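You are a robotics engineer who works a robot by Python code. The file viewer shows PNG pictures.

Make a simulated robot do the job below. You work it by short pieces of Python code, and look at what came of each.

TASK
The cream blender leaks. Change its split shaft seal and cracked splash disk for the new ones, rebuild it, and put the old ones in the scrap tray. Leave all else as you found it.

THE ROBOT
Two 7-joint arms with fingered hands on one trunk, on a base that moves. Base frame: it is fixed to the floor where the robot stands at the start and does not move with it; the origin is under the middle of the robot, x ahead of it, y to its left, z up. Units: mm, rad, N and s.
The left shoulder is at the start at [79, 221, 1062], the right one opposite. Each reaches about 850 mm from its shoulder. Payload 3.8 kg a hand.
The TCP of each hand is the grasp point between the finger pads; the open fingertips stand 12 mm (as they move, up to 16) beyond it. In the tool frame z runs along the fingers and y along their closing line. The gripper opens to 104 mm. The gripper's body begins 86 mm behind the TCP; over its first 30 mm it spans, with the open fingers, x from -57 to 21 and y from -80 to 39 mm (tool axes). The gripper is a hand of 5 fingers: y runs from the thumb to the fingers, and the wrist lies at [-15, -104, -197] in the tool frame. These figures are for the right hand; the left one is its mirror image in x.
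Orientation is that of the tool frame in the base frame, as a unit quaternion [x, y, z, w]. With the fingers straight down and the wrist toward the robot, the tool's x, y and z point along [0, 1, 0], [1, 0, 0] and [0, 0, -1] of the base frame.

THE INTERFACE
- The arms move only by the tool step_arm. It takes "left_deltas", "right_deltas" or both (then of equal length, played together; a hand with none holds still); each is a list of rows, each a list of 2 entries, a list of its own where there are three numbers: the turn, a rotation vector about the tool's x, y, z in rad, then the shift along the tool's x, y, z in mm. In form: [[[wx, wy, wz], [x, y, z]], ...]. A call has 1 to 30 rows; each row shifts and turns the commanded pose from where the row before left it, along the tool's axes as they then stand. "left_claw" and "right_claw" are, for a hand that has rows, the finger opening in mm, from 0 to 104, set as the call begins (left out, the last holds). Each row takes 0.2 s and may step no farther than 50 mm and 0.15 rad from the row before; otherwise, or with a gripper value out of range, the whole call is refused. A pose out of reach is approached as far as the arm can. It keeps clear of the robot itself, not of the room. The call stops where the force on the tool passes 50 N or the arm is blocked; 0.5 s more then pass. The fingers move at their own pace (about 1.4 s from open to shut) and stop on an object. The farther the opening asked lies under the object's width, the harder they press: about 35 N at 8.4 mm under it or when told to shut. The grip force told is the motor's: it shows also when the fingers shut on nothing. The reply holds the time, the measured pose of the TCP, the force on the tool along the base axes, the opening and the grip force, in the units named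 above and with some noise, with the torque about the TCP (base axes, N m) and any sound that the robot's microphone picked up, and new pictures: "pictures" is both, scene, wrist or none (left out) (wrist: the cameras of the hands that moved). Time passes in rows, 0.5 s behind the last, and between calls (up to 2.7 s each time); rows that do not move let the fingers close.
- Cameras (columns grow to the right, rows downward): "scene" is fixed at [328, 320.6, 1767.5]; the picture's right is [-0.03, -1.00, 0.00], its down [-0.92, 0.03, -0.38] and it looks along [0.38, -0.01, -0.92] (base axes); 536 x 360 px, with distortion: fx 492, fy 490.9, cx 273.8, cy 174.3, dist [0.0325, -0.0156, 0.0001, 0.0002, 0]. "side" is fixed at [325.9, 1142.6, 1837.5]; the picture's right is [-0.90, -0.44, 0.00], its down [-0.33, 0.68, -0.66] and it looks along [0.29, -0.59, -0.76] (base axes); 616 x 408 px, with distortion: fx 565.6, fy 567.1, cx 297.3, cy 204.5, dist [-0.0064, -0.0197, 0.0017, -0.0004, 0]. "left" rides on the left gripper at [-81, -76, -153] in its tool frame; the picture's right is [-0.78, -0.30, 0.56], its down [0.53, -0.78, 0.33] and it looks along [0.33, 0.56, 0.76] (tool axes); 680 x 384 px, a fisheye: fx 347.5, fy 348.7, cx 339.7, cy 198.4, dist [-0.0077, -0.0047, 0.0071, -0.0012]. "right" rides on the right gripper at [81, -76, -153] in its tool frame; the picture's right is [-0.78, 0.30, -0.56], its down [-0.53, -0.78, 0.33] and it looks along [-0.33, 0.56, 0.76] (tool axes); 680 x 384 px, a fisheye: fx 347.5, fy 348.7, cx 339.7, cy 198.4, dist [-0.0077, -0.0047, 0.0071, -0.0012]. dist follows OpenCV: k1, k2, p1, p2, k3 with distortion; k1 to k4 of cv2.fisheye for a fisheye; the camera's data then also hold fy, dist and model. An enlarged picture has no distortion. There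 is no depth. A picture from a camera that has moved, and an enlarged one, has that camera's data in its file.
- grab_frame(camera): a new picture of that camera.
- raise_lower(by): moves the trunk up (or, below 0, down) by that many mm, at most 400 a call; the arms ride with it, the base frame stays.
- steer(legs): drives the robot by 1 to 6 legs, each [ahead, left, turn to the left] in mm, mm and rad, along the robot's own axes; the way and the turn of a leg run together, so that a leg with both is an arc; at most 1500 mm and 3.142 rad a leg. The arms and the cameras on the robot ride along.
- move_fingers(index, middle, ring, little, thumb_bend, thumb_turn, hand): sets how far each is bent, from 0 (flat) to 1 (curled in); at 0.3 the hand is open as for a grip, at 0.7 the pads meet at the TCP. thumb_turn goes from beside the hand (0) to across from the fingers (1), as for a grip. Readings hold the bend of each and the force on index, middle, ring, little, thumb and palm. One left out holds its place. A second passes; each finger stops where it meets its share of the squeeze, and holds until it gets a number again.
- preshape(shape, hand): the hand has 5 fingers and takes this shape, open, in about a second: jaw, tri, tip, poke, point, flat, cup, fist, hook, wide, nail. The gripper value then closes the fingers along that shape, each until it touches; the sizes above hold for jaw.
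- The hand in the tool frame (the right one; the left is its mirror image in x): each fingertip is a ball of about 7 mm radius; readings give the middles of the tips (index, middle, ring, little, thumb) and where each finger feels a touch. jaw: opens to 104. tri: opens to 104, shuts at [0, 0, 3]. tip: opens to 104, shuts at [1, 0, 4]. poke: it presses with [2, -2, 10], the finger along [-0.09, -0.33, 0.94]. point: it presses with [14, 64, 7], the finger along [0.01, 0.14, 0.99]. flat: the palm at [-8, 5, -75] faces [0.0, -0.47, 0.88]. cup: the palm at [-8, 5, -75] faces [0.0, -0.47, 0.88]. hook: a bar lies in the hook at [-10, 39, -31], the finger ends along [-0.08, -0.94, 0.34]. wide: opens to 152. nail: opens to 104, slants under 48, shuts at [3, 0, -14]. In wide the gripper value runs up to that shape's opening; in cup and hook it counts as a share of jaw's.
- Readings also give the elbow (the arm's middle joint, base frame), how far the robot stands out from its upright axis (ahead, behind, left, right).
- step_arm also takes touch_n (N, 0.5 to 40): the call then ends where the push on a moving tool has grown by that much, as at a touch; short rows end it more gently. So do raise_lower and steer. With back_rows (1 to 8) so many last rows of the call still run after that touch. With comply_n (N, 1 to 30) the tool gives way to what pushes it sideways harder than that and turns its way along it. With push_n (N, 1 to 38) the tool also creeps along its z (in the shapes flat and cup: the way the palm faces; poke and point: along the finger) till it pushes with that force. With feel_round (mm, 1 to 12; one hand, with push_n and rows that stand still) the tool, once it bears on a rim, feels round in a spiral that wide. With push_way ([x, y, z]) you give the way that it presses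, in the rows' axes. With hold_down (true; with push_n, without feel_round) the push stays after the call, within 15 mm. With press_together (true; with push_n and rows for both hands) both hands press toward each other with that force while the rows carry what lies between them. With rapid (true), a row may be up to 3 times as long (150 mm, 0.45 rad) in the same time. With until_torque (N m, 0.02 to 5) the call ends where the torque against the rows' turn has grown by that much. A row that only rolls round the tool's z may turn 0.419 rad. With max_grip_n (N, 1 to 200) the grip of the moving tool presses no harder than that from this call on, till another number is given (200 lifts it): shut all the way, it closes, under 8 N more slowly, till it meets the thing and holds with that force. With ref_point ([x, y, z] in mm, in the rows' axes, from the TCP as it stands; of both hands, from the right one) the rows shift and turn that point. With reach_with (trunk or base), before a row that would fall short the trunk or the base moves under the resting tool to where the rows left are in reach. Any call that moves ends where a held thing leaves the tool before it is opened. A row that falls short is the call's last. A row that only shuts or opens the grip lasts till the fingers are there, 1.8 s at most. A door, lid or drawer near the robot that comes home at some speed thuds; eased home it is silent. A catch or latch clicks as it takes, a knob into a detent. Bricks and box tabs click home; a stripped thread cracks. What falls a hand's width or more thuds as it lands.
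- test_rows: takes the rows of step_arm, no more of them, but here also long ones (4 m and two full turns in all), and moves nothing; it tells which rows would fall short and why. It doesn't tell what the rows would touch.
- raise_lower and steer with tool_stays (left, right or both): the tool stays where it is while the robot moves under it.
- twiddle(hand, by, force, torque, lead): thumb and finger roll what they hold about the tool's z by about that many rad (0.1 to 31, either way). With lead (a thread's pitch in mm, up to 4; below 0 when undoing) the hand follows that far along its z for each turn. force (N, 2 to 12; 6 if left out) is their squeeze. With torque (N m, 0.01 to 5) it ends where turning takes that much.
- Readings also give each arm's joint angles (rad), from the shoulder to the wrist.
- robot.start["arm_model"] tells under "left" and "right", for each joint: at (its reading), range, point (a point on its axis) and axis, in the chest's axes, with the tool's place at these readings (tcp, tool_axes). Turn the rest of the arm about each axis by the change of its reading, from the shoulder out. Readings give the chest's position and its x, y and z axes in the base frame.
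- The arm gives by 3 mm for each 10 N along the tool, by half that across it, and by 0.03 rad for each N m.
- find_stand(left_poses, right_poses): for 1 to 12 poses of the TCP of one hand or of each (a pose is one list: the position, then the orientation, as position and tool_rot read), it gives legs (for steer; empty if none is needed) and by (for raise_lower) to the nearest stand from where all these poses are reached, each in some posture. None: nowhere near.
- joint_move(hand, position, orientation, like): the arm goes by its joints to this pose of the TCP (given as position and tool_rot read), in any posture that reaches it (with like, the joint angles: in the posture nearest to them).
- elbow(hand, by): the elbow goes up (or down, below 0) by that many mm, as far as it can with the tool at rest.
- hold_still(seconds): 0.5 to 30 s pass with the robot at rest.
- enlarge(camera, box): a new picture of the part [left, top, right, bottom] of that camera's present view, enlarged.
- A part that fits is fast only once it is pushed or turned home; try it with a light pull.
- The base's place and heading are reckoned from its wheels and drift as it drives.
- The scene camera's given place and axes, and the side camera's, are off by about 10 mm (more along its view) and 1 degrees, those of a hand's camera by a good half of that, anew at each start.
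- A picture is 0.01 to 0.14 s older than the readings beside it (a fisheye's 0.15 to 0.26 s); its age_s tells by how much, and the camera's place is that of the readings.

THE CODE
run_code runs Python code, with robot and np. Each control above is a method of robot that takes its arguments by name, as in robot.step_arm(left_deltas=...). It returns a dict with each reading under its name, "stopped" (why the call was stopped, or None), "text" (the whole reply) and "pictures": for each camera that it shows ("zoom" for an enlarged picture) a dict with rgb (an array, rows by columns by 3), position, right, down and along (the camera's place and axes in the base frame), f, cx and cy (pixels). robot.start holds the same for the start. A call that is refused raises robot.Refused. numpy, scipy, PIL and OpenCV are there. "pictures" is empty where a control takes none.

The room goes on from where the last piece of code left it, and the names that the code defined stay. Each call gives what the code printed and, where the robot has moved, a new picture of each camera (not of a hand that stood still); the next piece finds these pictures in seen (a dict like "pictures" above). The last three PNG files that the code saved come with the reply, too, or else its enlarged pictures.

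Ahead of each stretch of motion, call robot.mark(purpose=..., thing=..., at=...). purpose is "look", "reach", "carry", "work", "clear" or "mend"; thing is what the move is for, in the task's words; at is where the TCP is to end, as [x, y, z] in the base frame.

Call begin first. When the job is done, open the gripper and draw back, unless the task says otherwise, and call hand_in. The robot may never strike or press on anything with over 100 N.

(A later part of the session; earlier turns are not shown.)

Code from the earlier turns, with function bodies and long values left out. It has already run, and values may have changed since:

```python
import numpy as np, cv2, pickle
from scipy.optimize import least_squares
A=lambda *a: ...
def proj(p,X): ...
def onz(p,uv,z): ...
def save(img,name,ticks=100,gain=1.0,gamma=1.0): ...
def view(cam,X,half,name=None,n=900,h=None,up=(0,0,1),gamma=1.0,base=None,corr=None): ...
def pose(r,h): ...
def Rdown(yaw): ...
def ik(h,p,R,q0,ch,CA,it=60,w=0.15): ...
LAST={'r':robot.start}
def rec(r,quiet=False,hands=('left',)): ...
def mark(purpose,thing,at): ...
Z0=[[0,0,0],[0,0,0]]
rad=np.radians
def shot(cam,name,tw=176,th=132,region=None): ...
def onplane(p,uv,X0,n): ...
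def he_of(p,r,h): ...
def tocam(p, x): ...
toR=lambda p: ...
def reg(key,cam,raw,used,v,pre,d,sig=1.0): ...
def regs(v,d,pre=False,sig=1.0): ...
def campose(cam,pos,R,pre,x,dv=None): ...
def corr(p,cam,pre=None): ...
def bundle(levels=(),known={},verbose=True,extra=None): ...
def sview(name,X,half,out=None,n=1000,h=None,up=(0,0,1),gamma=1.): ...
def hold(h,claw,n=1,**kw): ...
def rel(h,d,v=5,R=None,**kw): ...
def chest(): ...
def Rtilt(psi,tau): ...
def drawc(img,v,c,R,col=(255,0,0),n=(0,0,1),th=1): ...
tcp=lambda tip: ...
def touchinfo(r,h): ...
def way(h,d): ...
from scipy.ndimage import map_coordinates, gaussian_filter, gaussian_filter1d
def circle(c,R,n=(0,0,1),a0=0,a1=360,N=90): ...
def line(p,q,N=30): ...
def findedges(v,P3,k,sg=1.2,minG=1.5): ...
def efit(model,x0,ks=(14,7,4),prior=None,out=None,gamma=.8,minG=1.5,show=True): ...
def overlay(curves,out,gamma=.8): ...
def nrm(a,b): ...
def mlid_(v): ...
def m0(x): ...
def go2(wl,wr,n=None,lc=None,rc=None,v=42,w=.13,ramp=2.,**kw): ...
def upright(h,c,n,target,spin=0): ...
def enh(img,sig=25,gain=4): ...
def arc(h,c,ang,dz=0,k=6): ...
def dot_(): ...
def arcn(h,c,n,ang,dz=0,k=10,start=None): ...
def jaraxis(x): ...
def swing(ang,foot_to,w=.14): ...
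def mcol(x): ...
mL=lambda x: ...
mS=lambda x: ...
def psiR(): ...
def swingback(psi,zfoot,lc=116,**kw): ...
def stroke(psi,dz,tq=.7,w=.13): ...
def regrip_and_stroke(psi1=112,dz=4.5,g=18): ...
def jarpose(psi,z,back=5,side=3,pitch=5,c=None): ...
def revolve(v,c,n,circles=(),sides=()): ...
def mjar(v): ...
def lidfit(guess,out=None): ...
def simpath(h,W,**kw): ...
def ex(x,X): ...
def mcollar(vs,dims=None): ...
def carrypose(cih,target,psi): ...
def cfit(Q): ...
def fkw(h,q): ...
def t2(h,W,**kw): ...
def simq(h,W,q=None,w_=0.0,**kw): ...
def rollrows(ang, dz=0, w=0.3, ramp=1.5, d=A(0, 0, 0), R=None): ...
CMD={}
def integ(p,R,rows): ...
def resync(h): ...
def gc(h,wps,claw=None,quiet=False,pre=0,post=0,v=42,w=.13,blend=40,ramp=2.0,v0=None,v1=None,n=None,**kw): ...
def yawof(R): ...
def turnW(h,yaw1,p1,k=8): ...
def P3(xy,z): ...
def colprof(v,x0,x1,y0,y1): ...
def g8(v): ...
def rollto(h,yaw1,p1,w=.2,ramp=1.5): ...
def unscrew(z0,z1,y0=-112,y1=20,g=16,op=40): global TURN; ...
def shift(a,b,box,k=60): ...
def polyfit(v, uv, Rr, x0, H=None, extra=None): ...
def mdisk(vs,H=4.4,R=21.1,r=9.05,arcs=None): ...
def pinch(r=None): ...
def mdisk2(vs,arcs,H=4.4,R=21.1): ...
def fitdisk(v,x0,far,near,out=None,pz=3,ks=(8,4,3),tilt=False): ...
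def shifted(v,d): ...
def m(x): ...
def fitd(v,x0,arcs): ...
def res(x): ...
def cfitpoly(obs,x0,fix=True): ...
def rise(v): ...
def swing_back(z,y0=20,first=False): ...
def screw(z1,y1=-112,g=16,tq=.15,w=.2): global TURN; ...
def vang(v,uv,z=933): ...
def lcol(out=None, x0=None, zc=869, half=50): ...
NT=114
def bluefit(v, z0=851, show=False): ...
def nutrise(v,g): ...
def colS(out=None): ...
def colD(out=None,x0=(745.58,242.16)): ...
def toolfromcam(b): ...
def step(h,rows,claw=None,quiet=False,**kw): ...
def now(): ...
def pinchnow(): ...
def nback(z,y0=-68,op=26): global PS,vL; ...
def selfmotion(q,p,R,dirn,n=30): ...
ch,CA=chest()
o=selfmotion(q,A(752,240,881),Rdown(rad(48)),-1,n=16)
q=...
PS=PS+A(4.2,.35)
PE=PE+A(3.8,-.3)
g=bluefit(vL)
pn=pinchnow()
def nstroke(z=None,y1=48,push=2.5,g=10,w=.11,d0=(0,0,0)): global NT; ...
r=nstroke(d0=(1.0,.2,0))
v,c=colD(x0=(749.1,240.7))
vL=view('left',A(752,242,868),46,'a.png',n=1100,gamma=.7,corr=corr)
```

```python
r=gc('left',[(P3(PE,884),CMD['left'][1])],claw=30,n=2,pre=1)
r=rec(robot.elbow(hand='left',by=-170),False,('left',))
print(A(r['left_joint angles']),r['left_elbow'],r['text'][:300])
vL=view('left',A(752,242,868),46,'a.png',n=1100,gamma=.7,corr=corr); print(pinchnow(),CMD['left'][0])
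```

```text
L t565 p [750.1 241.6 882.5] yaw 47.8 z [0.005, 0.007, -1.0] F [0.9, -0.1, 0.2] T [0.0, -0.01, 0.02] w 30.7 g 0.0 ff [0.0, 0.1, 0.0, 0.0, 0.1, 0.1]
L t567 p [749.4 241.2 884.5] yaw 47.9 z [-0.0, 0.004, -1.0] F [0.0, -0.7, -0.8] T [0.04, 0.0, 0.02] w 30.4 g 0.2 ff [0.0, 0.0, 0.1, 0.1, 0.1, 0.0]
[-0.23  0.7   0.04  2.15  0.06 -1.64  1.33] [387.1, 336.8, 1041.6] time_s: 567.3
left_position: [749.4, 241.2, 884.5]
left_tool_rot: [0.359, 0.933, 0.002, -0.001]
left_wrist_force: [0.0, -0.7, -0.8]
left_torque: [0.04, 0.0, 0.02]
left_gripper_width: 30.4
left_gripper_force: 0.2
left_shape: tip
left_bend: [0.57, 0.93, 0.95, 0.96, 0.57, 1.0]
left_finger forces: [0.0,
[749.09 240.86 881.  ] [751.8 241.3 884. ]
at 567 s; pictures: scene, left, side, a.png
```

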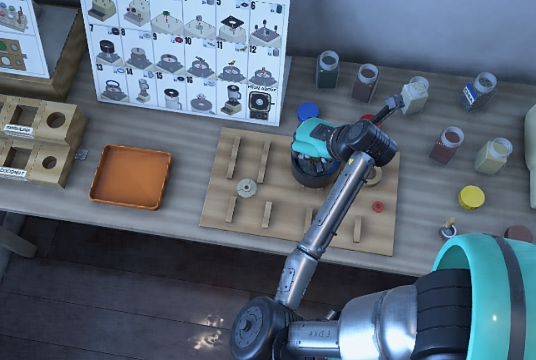

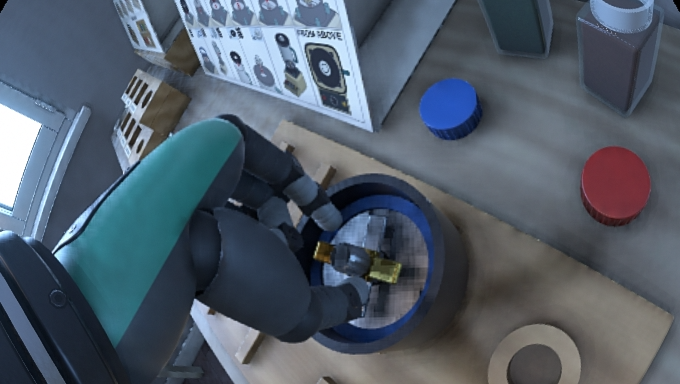

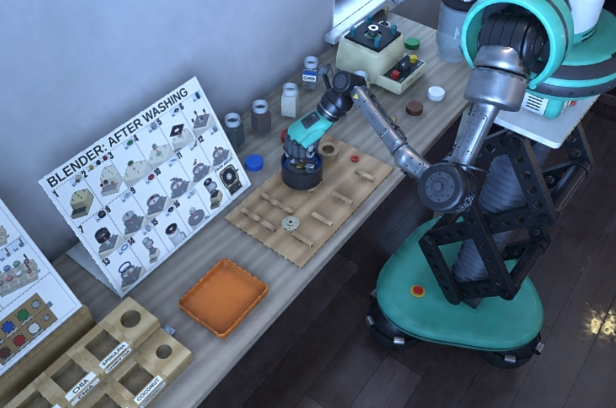

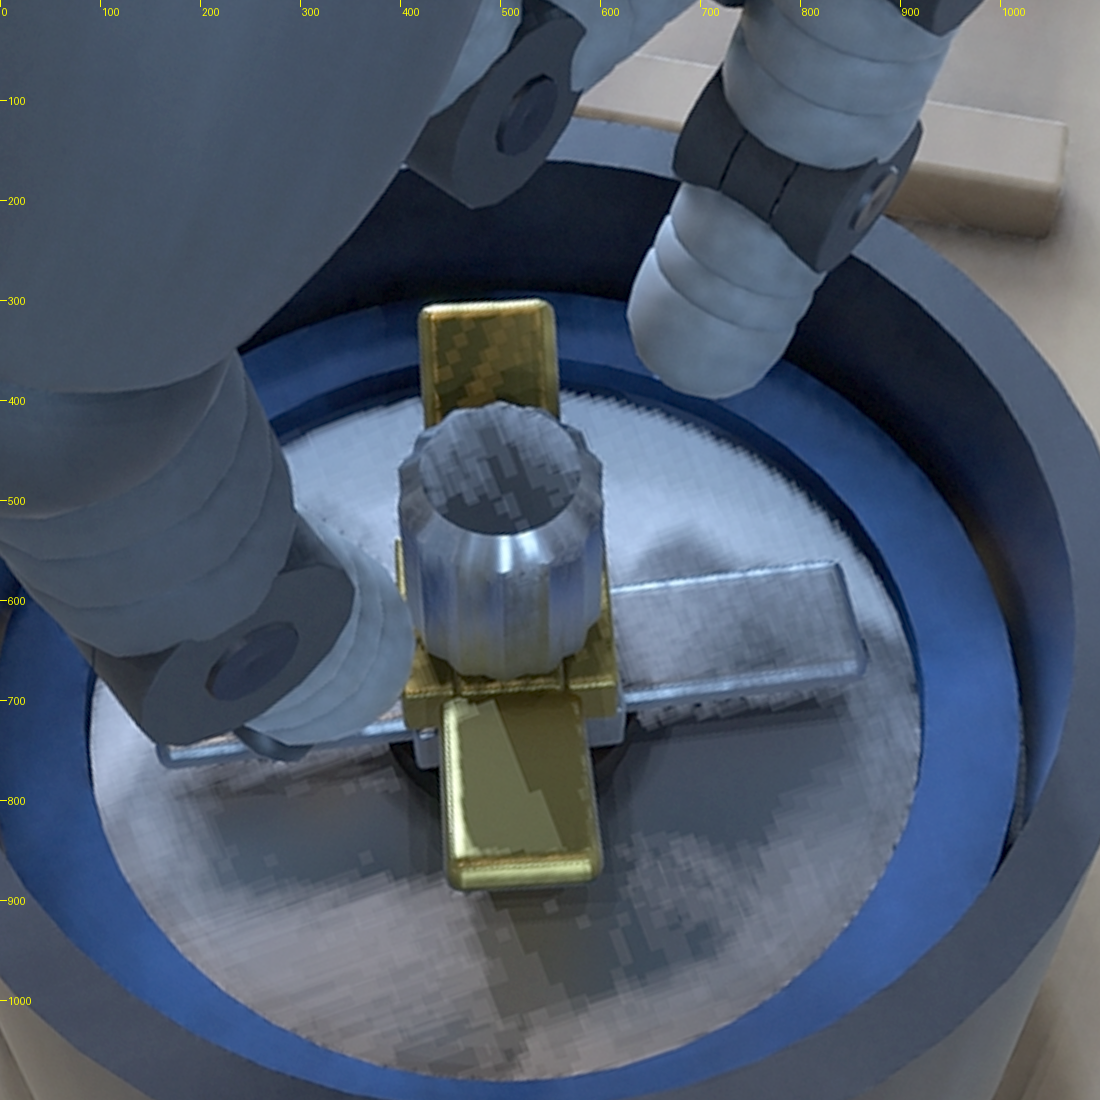

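```python
def bluefit(v,z0=851,show=False,c0=(751.5,241.5)):
    im=gaussian_filter(v['rgb'].astype(float),(1.2,1.2,0)); bl=(im[...,2]-im[...,0])/(im[...,2]+im[...,0]+12)
    c=P3(c0,z0); az=np.arctan2(c0[1]-v['position'][1],c0[0]-v['position'][0])
    for it in range(3):
        pts=[]
        for a in az+np.radians(np.linspace(-250,-55,70)):
            rr=np.linspace(28,44,161); q=proj(v,c+np.outer(rr,[np.cos(a),np.sin(a),0]))
            if q.min()<2 or q.max()>v['w']-3: continue
            pr=gaussian_filter1d(map_coordinates(bl,[q[:,1],q[:,0]],order=1),3,order=1); i=pr.argmax()
            if pr[i]>.012 and 0<i<160: pts.append(q[i])
        pts=A(pts)
        s=least_squares(lambda x:np.r_[np.linalg.norm(onz(v,pts,x[2])[:,:2]-x[:2],axis=1)-37.1,(x[2]-z0)/40],c,loss='cauchy',f_scale=.15); c=s.x
    if show: print('gasket',c,len(pts),np.median(np.abs(s.fun)).round(2))
    return c
g=bluefit(vL,show=True); pn=pinchnow(); print(g-pn)
resync('left'); print(CMD['left'][0])
def nback(z,y0=-68,op=26,w=.17):
    global PS,vL
    r=step('left',[Z0]+rollto('left',y0,P3(PS,z),w=w),claw=op)
    vL=view('left',A(751.5,241.5,868),46,n=1100,gamma=.7,corr=corr); g=bluefit(vL); pn=pinchnow(); e=g[:2]+A(-.25,0)-pn[:2]; h=nutrise(vL,g)
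    print('  turned',round(NT),'gasket',g,'pinch',pn,'err',e,'tips over gasket %.1f'%(pn[2]-g[2]),'rise',h, A(r['left_joint angles']))
    im=g8(vL).copy(); drawc(im,vL,g,37.1); drawc(im,vL,g+A(0,0,31.4+h[0]),6.2); save(im[200:1000,150:1000],'a.png'); return e,h
```

```text
gasket [748.04 239.7  848.66] 49 0.13
[ -1.06  -1.16 -32.34]
[749.4 241.2 884.5]
at 567 s; pictures: none, as the robot has not moved
```

```python
PS=A(750.5,239.5); PE=A(748.8,240.3)
e,h=nback(882.5)
```

```text
L t571 p [751.8 240.2 882.3] yaw -68.0 z [0.002, 0.011, -1.0] F [-0.1, 0.5, 0.9] T [0.02, 0.0, 0.03] w 26.9 g 0.0 ff [1.0, 0.0, 0.0, 0.0, 0.9, 0.1]
  turned 810 gasket [753.85 238.64 848.61] pinch [751.12 240.64 877.27] err [ 2.47 -2.  ] tips over gasket 28.7 rise (np.float64(2.6), np.float64(35.5)) [-0.61  1.35  0.27  1.76  1.91 -0.85 -1.12]
at 571 s; pictures: scene, left, side, a.png
```

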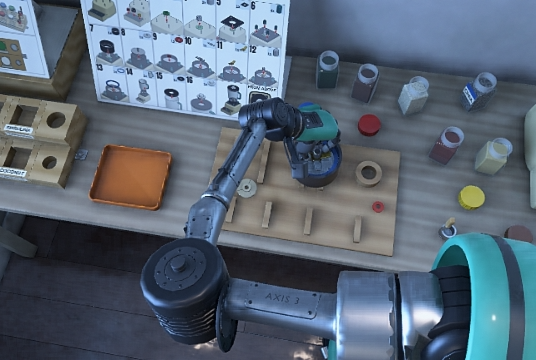

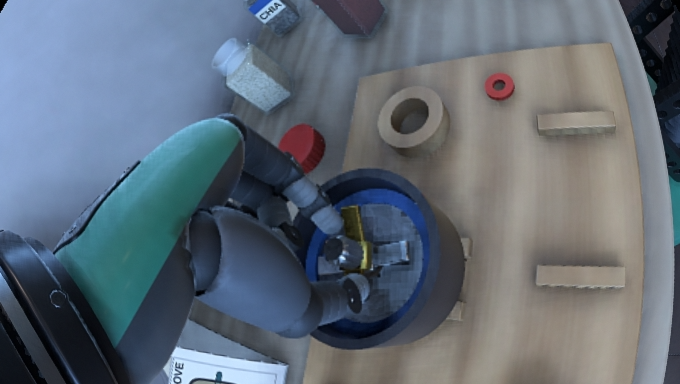

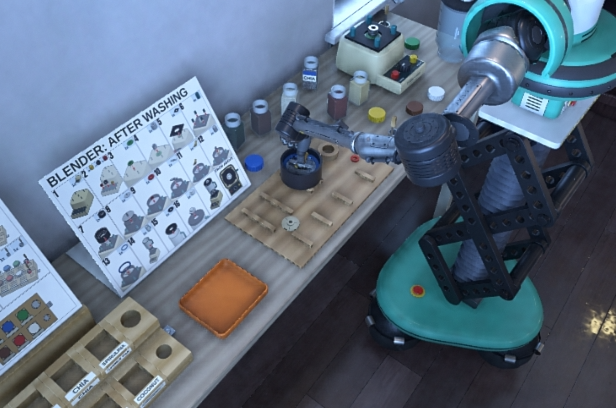

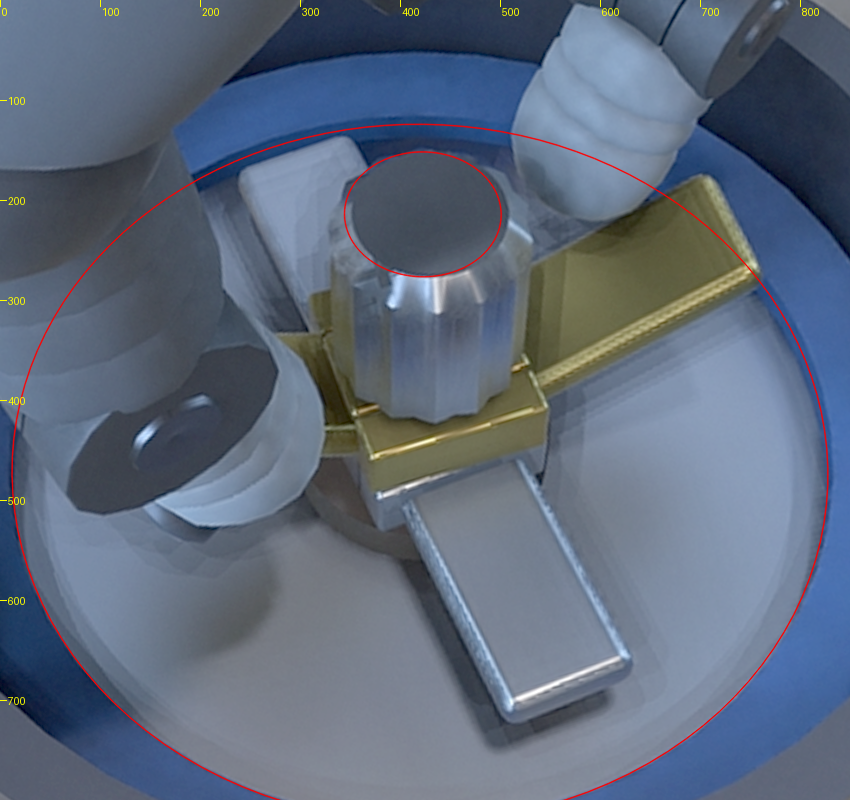

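```python
PS=PS+A(2.3,-1.8)
r=gc('left',[(P3(PS,882),CMD['left'][1])],n=1)
r=nstroke(w=.13)
v,c=colD(x0=(748.2,239.7))
vL=view('left',A(751.5,241.5,868),46,'b.png',n=1100,gamma=.7,corr=corr); g=bluefit(vL,show=True); print(g-pinchnow())
```

```text
L t572 p [753.6 237.8 881.7] yaw -67.7 z [0.002, 0.011, -1.0] F [-0.2, 0.0, -0.8] T [-0.02, -0.01, 0.0] w 25.5 g 0.1 ff [0.0, 0.0, 0.0, 0.0, 0.9, 0.1]
L t577 p [749.  241.7 879.6] yaw 48.3 z [0.002, 0.006, -1.0] F [0.8, 0.8, 3.0] T [0.0, 0.02, -0.01] w 10.9 g 9.5 ff [9.9, 0.0, 0.0, 0.1, 9.6, 0.0]
fit [749.05 240.93] n 129 med 0.40 inl 0.93
gasket [751.48 243.24 848.69] 58 0.2
[ -0.21   3.27 -26.61]
at 577 s; pictures: scene, left, side, b.png
```

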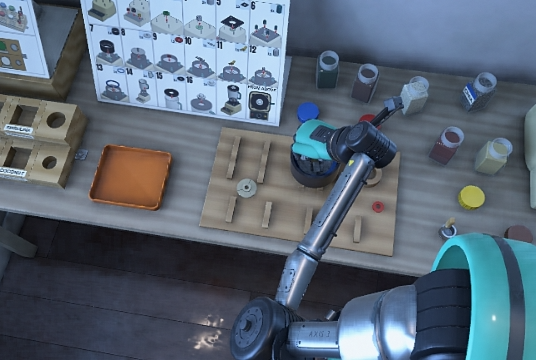

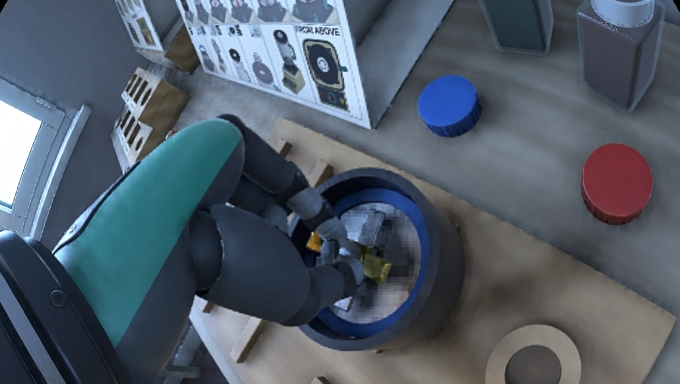

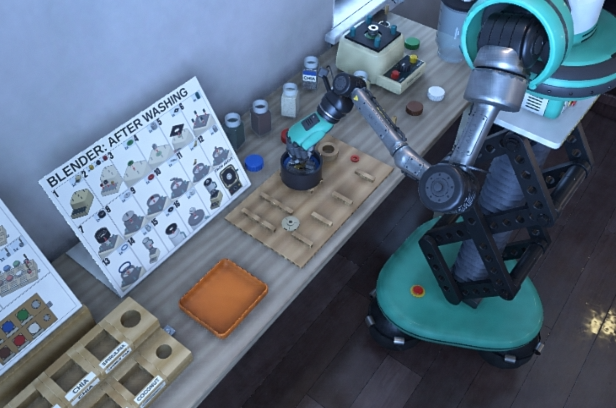

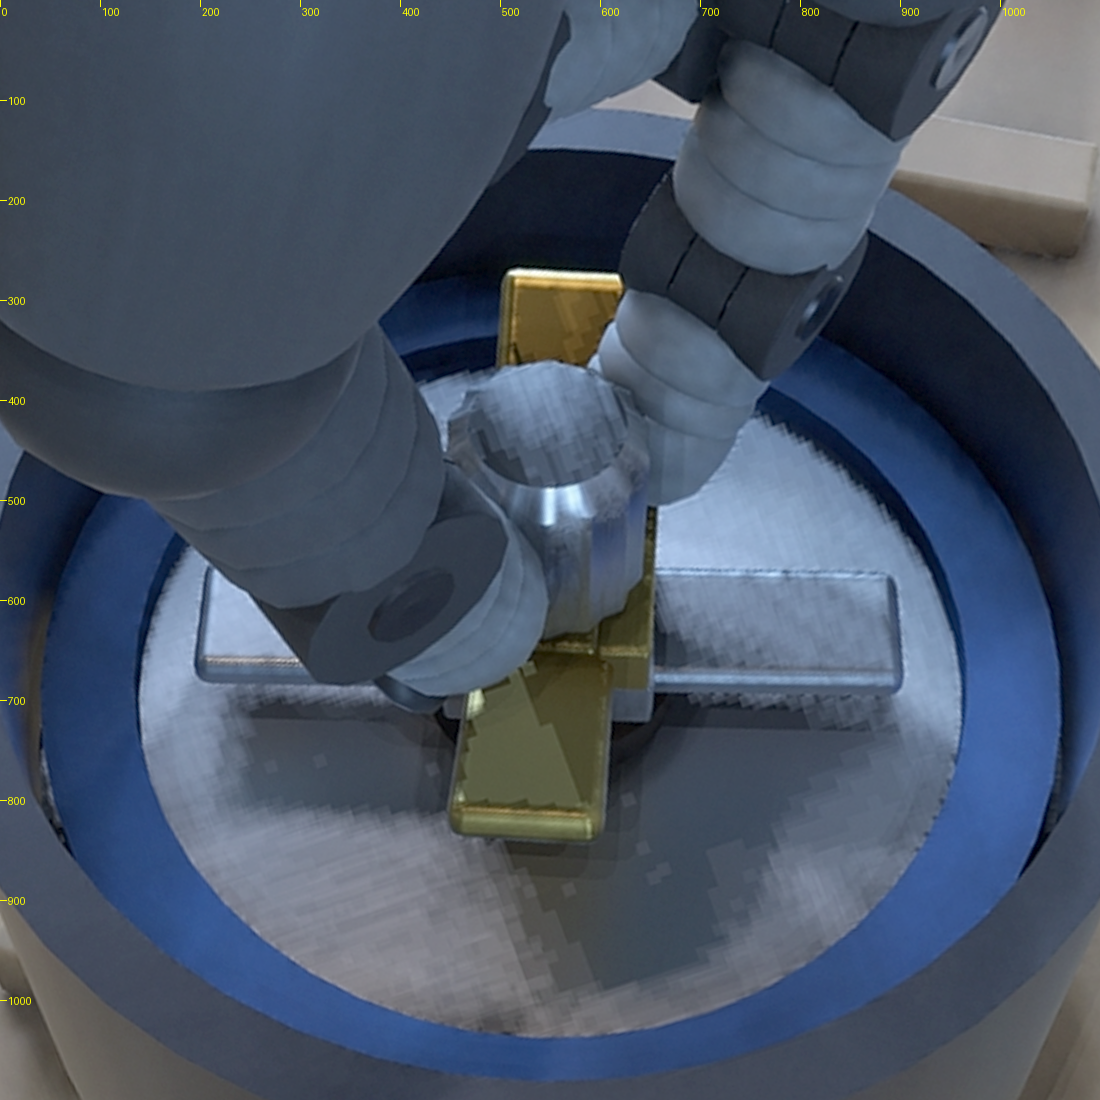

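```python
print(now()[0],pose(LAST['r'],'left')[0],CMD['left'][0],A(LAST['r']['left_fingertips'])[[0,4]], LAST['r'].get('left_touches'))
print(LAST['r']['text'][:1500])
vL=view('left',A(751.5,241.5,868),46,n=1100,gamma=.7,corr=corr); g=bluefit(vL,show=True); pn=pinchnow(); print(g-pn)
im=g8(vL).copy(); drawc(im,vL,g,37.1); drawc(im,vL,g+A(0,0,34),6.2)
p,R=now()
for t in A(LAST['r']['left_fingertips'])[[0,4]]:
    q=proj(vL,p+R@t); s=7*vL['f']/np.linalg.norm(p+R@t-vL['position']); cv2.circle(im,(int(q[0]),int(q[1])),int(s),(0,255,0),1)
save(im,'a.png')
```

```text
[750.85 240.74 878.91] [749.  241.7 879.6] [748.8 240.3 878.7] [[ -1.2  12.6   3.8]
 [ -1.1 -12.7   3.4]] None
time_s: 577.3
left_position: [749.0, 241.7, 879.6]
left_tool_rot: [0.356, 0.934, 0.003, 0.0]
left_wrist_force: [0.8, 0.8, 3.0]
left_torque: [0.0, 0.02, -0.01]
left_gripper_width: 10.9
left_gripper_force: 9.5
left_shape: tip
left_bend: [0.66, 1.0, 1.0, 1.0, 0.66, 1.0]
left_finger forces: [9.9, 0.0, 0.0, 0.1, 9.6, 0.0]
left_fingertips: [[-1.2, 12.6, 3.8], [7.6, -1.1, -59.6], [25.0, -5.3, -64.2], [37.3, -6.4, -69.9], [-1.1, -12.7, 3.4]]
left_touch: [[-1.5, 7.4, 4.6], -, -, -, [-0.9, -9.0, 2.4]]
left_joint angles: [-0.236, 0.702, 0.028, 2.147, 0.047, -1.639, 1.347]
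left_elbow: [386.7, 336.7, 1036.9]
right_position: [756.7, -455.2, 955.2]
right_tool_rot: [0.339, 0.931, 0.125, 0.046]
right_wrist_force: [-0.4, 0.3, 0.4]
right_torque: [-0.01, -0.02, 0.03]
right_gripper_width: 9.7
right_gripper_force: 0.0
right_shape: wide
right_bend: [0.67, 0.66, 0.66, 0.66, 0.66, 1.0]
right_finger forces: [0.0, 0.1, 0.0, 0.0, 0.0, 0.0]
right_fingertips: [[6.1, 12.3, 4.6], [-11.4, 11.9, 3.7], [-26.5, 12.8, 1.8], [-42.3, 13.8, -11.9], [-0.7, -13.0, 3.3]]
right_joint angles: [-1.068, 2.431, 0.246, 1.349, -2.583, -0.789, -2.082]
right_elbow: [432.1, -512.9, 1334.6]
left joints allow a turn about the tool's z of: [4.189, -0.524]
trunk travel left (down, up): [-333.0, 123.0]
robot x, y, heading: [295.0, -58.5, -0.24]
stands out: [602.0, 351.0, 486.0, 473.0]
chest position: [279.9, -57.6, 1261.0]
chest axes: [[0.9695, -0.2413, -0.042], [0.2416, 0.9704, 0.0001], [0.0407, -0.0103, 0.9991]]
gasket [751.5  243.07 849.16] 58 0.17
[ -0.19   3.1  -26.15]
at 577 s; pictures: a.png
```

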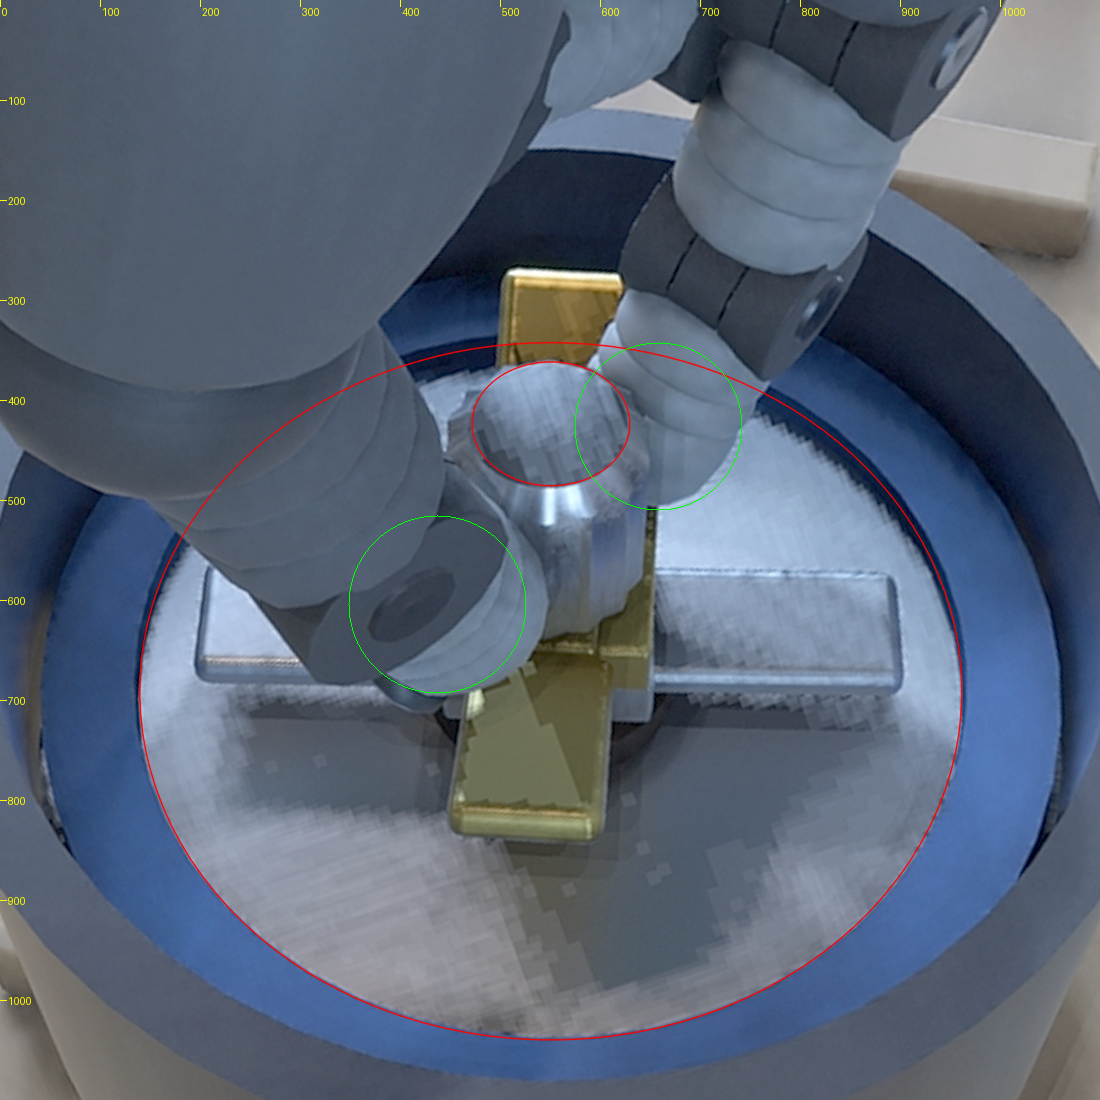

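```python
BIAS=A(1.3,1.7,0)
def nback(z,y0=-68,op=26,w=.17):
    global PS,vL
    r=step('left',[Z0]+rollto('left',y0,P3(PS,z),w=w),claw=op)
    vL=view('left',A(751.5,241.5,868),46,n=1100,gamma=.7,corr=corr); g=bluefit(vL); pn=pinchnow(); e=g[:2]-(CMD['left'][1]@BIAS)[:2]-pn[:2]; h=nutrise(vL,g)
    print('  turned',round(NT),'gasket',g,'pinch',pn,'err',e,'tips over gasket %.1f'%(pn[2]-g[2]),'rise',h, A(r['left_joint angles']))
    im=g8(vL).copy(); drawc(im,vL,g,37.1); drawc(im,vL,g+A(0,0,31.4+h[0]),6.2); save(im[200:1000,150:1000],'a.png'); return e,h
PS=A(752.2,239.7); PE=A(749.3,241)
e,h=nback(883)
```

```text
L t582 p [752.8 240.6 882.8] yaw -67.9 z [0.004, 0.009, -1.0] F [-0.2, -0.3, -1.3] T [0.0, 0.02, -0.03] w 25.5 g 0.0 ff [0.1, 0.0, 0.1, 0.1, 0.0, 0.0]
  turned 926 gasket [753.16 241.5  848.6 ] pinch [753.91 241.74 877.62] err [-2.6   0.85] tips over gasket 29.0 rise (np.float64(2.5), np.float64(36.3)) [-0.56  1.31  0.26  1.76  1.87 -0.88 -1.11]
at 582 s; pictures: scene, left, side, a.png
```

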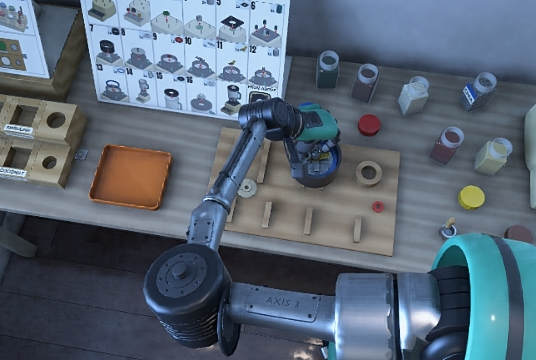

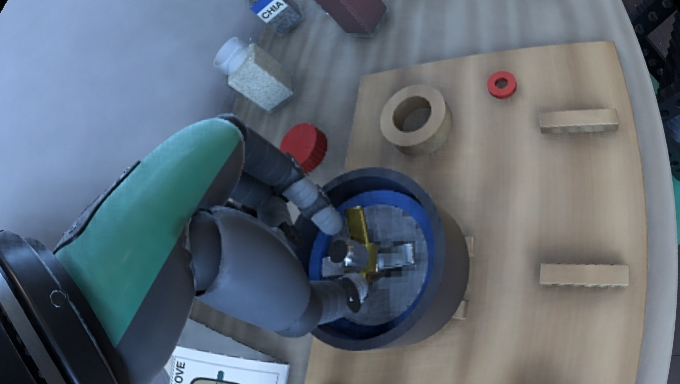

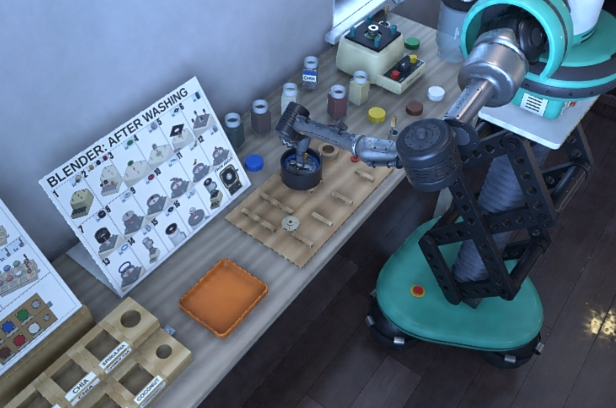

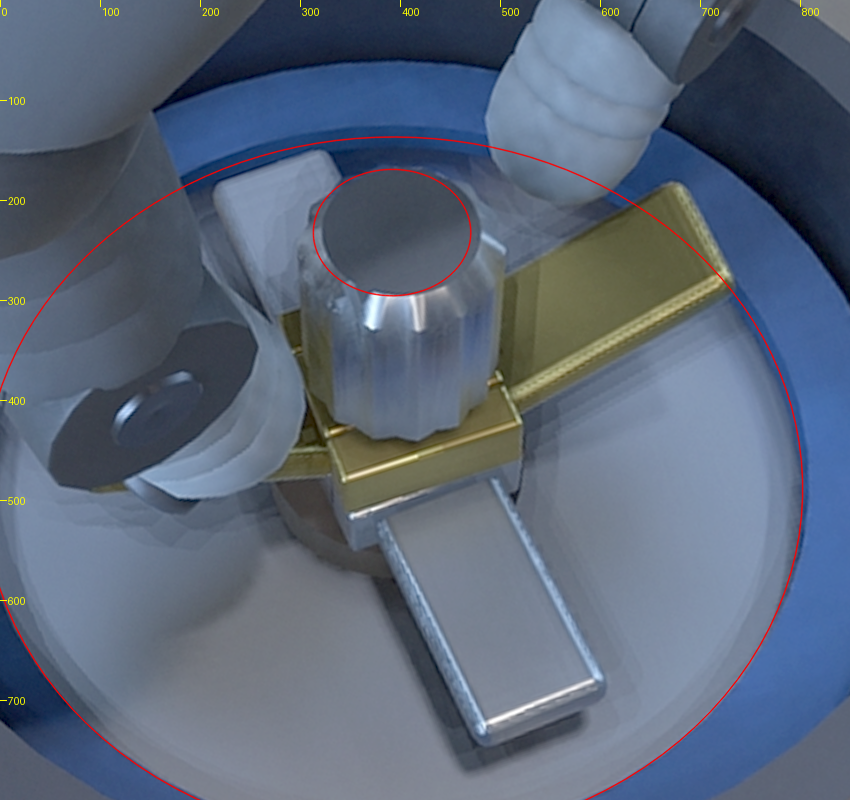

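```python
def cyc(z,y0=-66,y1=46,k=.6,**kw):
    global PS,e,h
    d=np.clip(e*k,-2,2); PS=PS+d
    r=nstroke(y1=y1,w=.13,d0=(d[0],d[1],0),**kw); print('   touch',r['left_touch'],A(r['left_fingertips'])[[0,4]].tolist())
    if r['stopped']: return r
    e,h=nback(z,y0=y0)
cyc(884); cyc(884.5)
v,c=colD(x0=(749,240.9))
```

```text
L t586 p [748.9 241.5 879.5] yaw 46.0 z [0.003, 0.003, -1.0] F [-0.6, 0.2, 3.8] T [0.01, -0.04, 0.03] w 8.9 g 10.4 ff [8.9, 0.0, 0.0, 0.1, 9.7, 0.1]
   touch [[-1.7, 6.4, 4.1], None, None, None, [-2.7, -7.6, 2.2]] [[-0.6, 11.2, 3.2], [-0.4, -11.7, 3.8]]
L t590 p [750.9 242.  884. ] yaw -66.1 z [-0.002, 0.008, -1.0] F [-1.2, 0.7, 1.4] T [-0.04, 0.02, 0.01] w 27.1 g 0.0 ff [0.0, 0.0, 0.0, 0.1, 0.3, 0.0]
  turned 1040 gasket [755.7  237.67 851.91] pinch [751.46 241.7  881.34] err [ 2.35 -3.  ] tips over gasket 29.4 rise (np.float64(2.6), np.float64(36.1)) [-0.64  1.31  0.32  1.78  1.87 -0.86 -1.08]
L t594 p [749.2 241.5 881. ] yaw 46.1 z [0.006, 0.009, -1.0] F [0.4, -0.8, 3.0] T [0.01, -0.01, -0.04] w 15.3 g 10.1 ff [9.1, 0.1, 0.1, 0.0, 8.5, 0.0]
   touch [[0.4, 10.0, 3.1], None, None, None, [-1.8, -6.0, 2.0]] [[-0.8, 14.2, 3.1], [-1.5, -11.0, 1.7]]
L t598 p [752.5 239.1 883.8] yaw -65.9 z [0.004, 0.009, -1.0] F [0.6, 0.0, 1.5] T [0.03, 0.02, 0.02] w 27.1 g 0.0 ff [0.6, 0.0, 0.0, 0.1, 0.0, 0.0]
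  turned 1152 gasket [752.3  244.13 846.53] pinch [752.73 241.61 880.04] err [-2.31  3.54] tips over gasket 33.5 rise (np.float64(4.6), np.float64(39.8)) [-0.63  1.34  0.3   1.77  1.89 -0.83 -1.08]
fit [750.03 242.5 ] n 129 med 0.35 inl 0.96
at 598 s; pictures: scene, side, a.png
```

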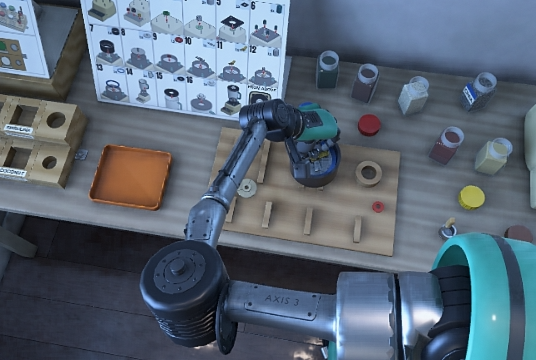

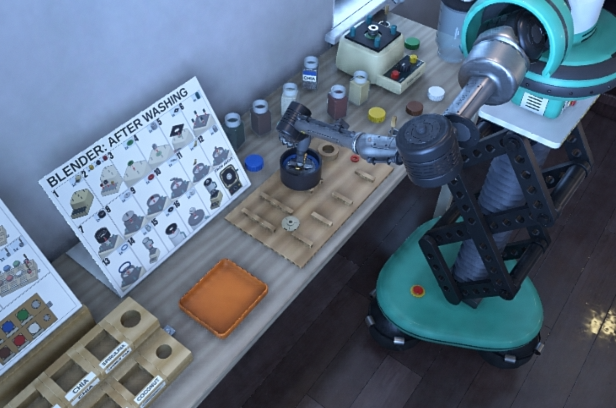

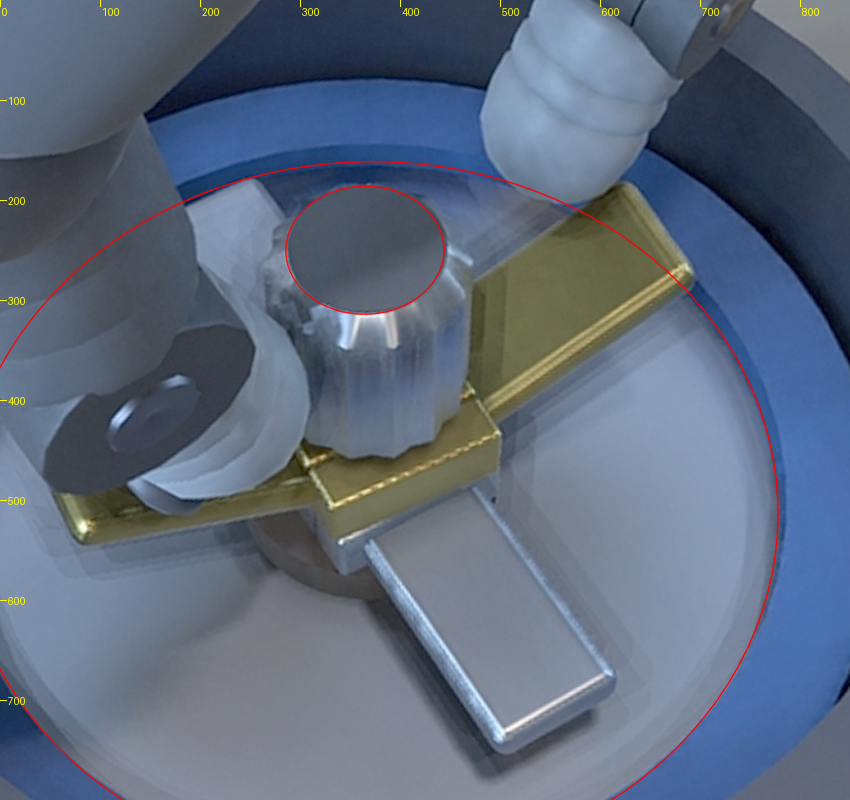

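```python
def lifttest(dz=4):
    global vL,vL0
    vL0=view('left',A(751.5,241.5,868),46,n=1100,gamma=.7,corr=corr); g0=bluefit(vL0)-pinchnow()
    r=gc('left',[(CMD['left'][0]+A(0,0,dz),CMD['left'][1])],n=2,post=2)
    vL=view('left',A(751.5,241.5,868),46,n=1100,gamma=.7,corr=corr); g1=bluefit(vL)-pinchnow(); print(g0,g1,r.get('left_mean force'))
    save(np.hstack([g8(vL0)[250:950,200:900],g8(vL)[250:950,200:900]]),'a.png')
d=A(751.8,240.3)-PS; PS=PS+d
r=nstroke(y1=48,w=.13,d0=(d[0],d[1],0)); print(NT,r['left_touch'],A(r['left_fingertips'])[[0,4]].tolist())
vL=view('left',A(751.5,241.5,868),46,'a.png',n=1100,gamma=.7,corr=corr)
```

```text
L t603 p [750.5 242.3 880.8] yaw 47.9 z [0.005, 0.007, -1.0] F [-0.6, 1.3, 4.3] T [0.05, -0.01, -0.02] w 12.2 g 9.7 ff [8.6, 0.0, 0.0, 0.0, 8.6, 0.1]
1265.9948341831102 [[-1.0, 4.2, 2.5], None, None, None, [-0.5, -11.0, 2.0]] [[-0.7, 8.5, 4.3], [-0.3, -16.9, 2.0]]
at 603 s; pictures: scene, left, side, a.png
```

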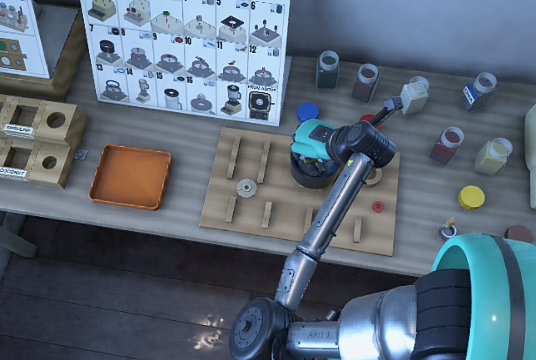

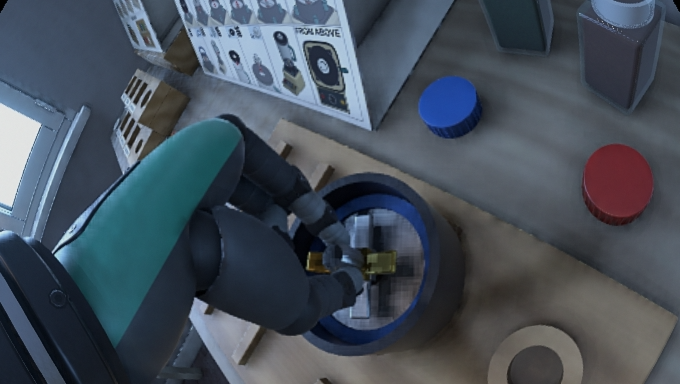

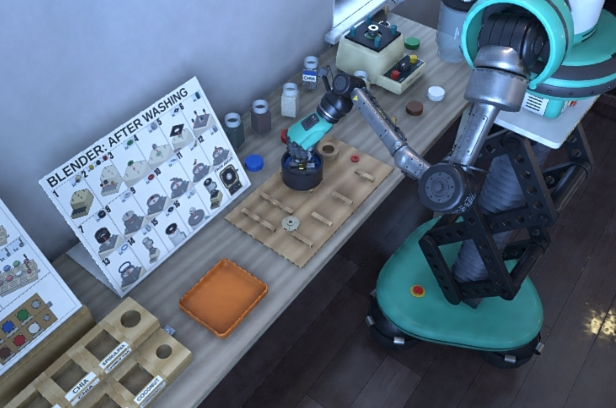

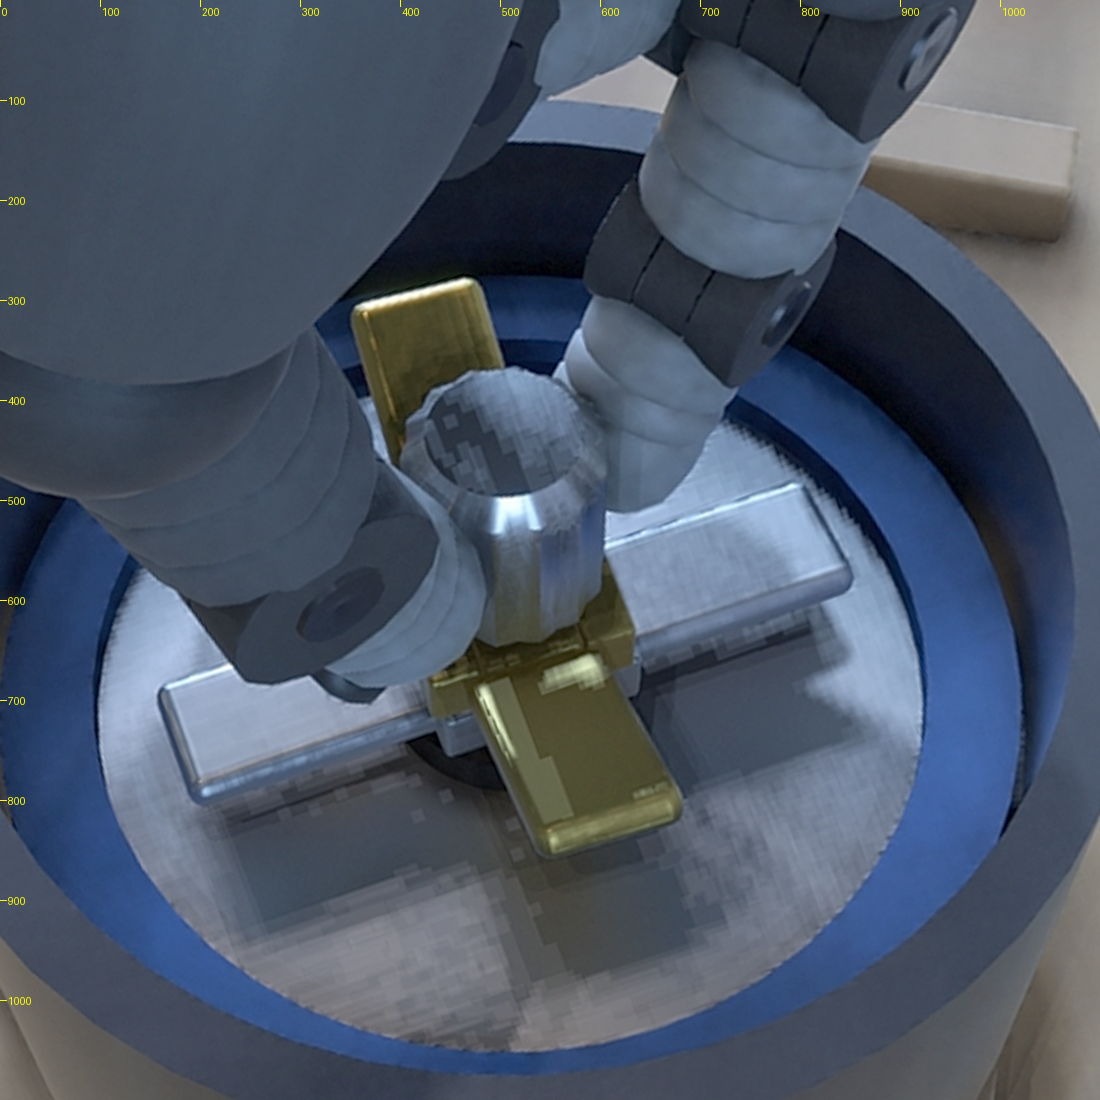

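```python
lifttest(4.5)
```

```text
L t604 p [750.2 240.8 883.9] yaw 47.9 z [0.005, 0.007, -1.0] F [0.3, 0.1, -0.8] T [-0.01, 0.0, 0.03] w 10.9 g 10.8 ff [8.5, 0.1, 0.0, 0.0, 8.3, 0.0]
[  0.19   2.85 -28.04] [ -0.28   2.67 -29.55] [-0.11, 0.52, 0.25]
at 604 s; pictures: scene, side, a.png
```

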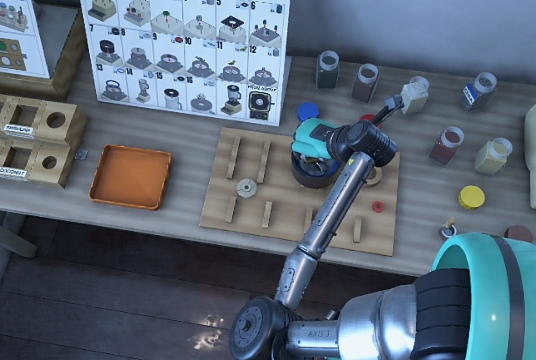

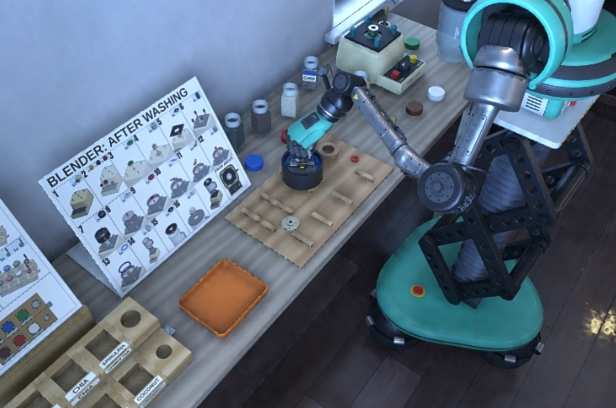

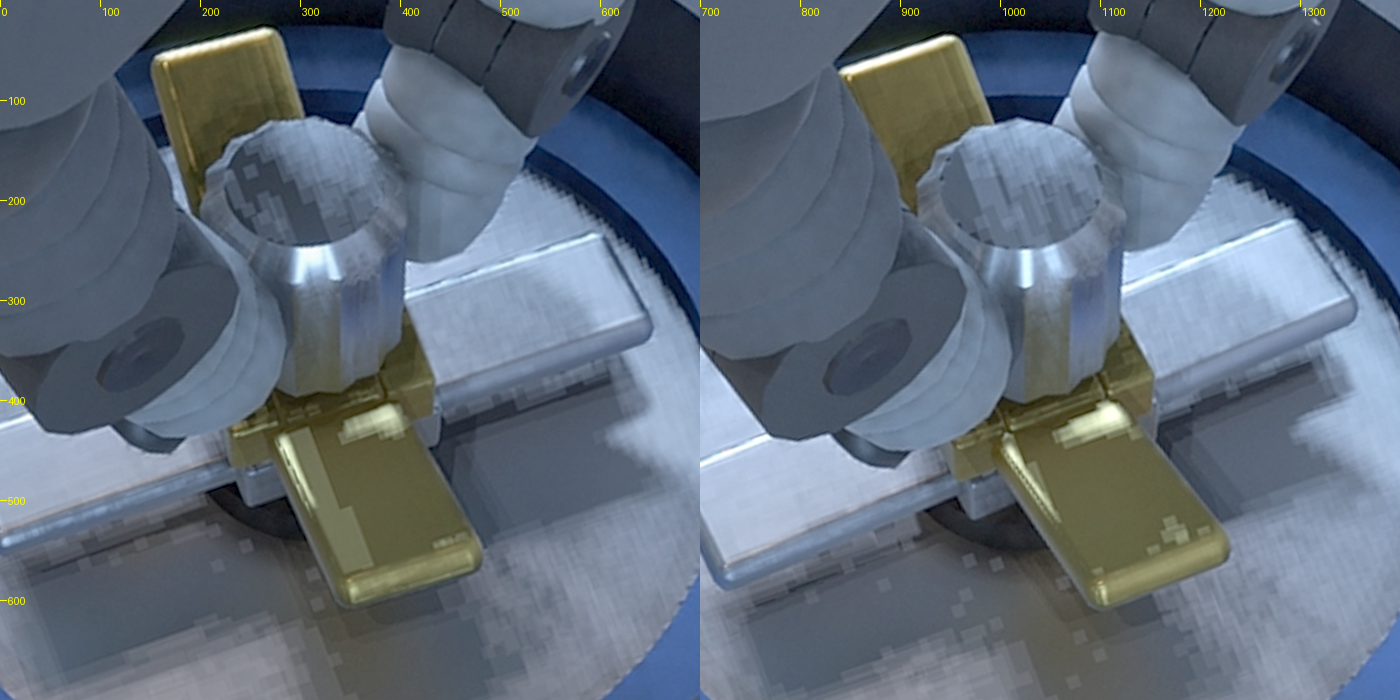

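```python
lifttest(4)
```

```text
L t605 p [750.5 243.1 887.2] yaw 47.9 z [0.005, 0.007, -1.0] F [0.8, 0.2, -2.6] T [0.01, -0.02, -0.02] w 10.8 g 9.9 ff [8.6, 0.1, 0.0, 0.0, 8.5, 0.0]
[ -0.26   2.74 -29.83] [  0.13   1.96 -28.06] [-0.42, 0.06, -2.48]
at 605 s; pictures: scene, left, side, a.png
```

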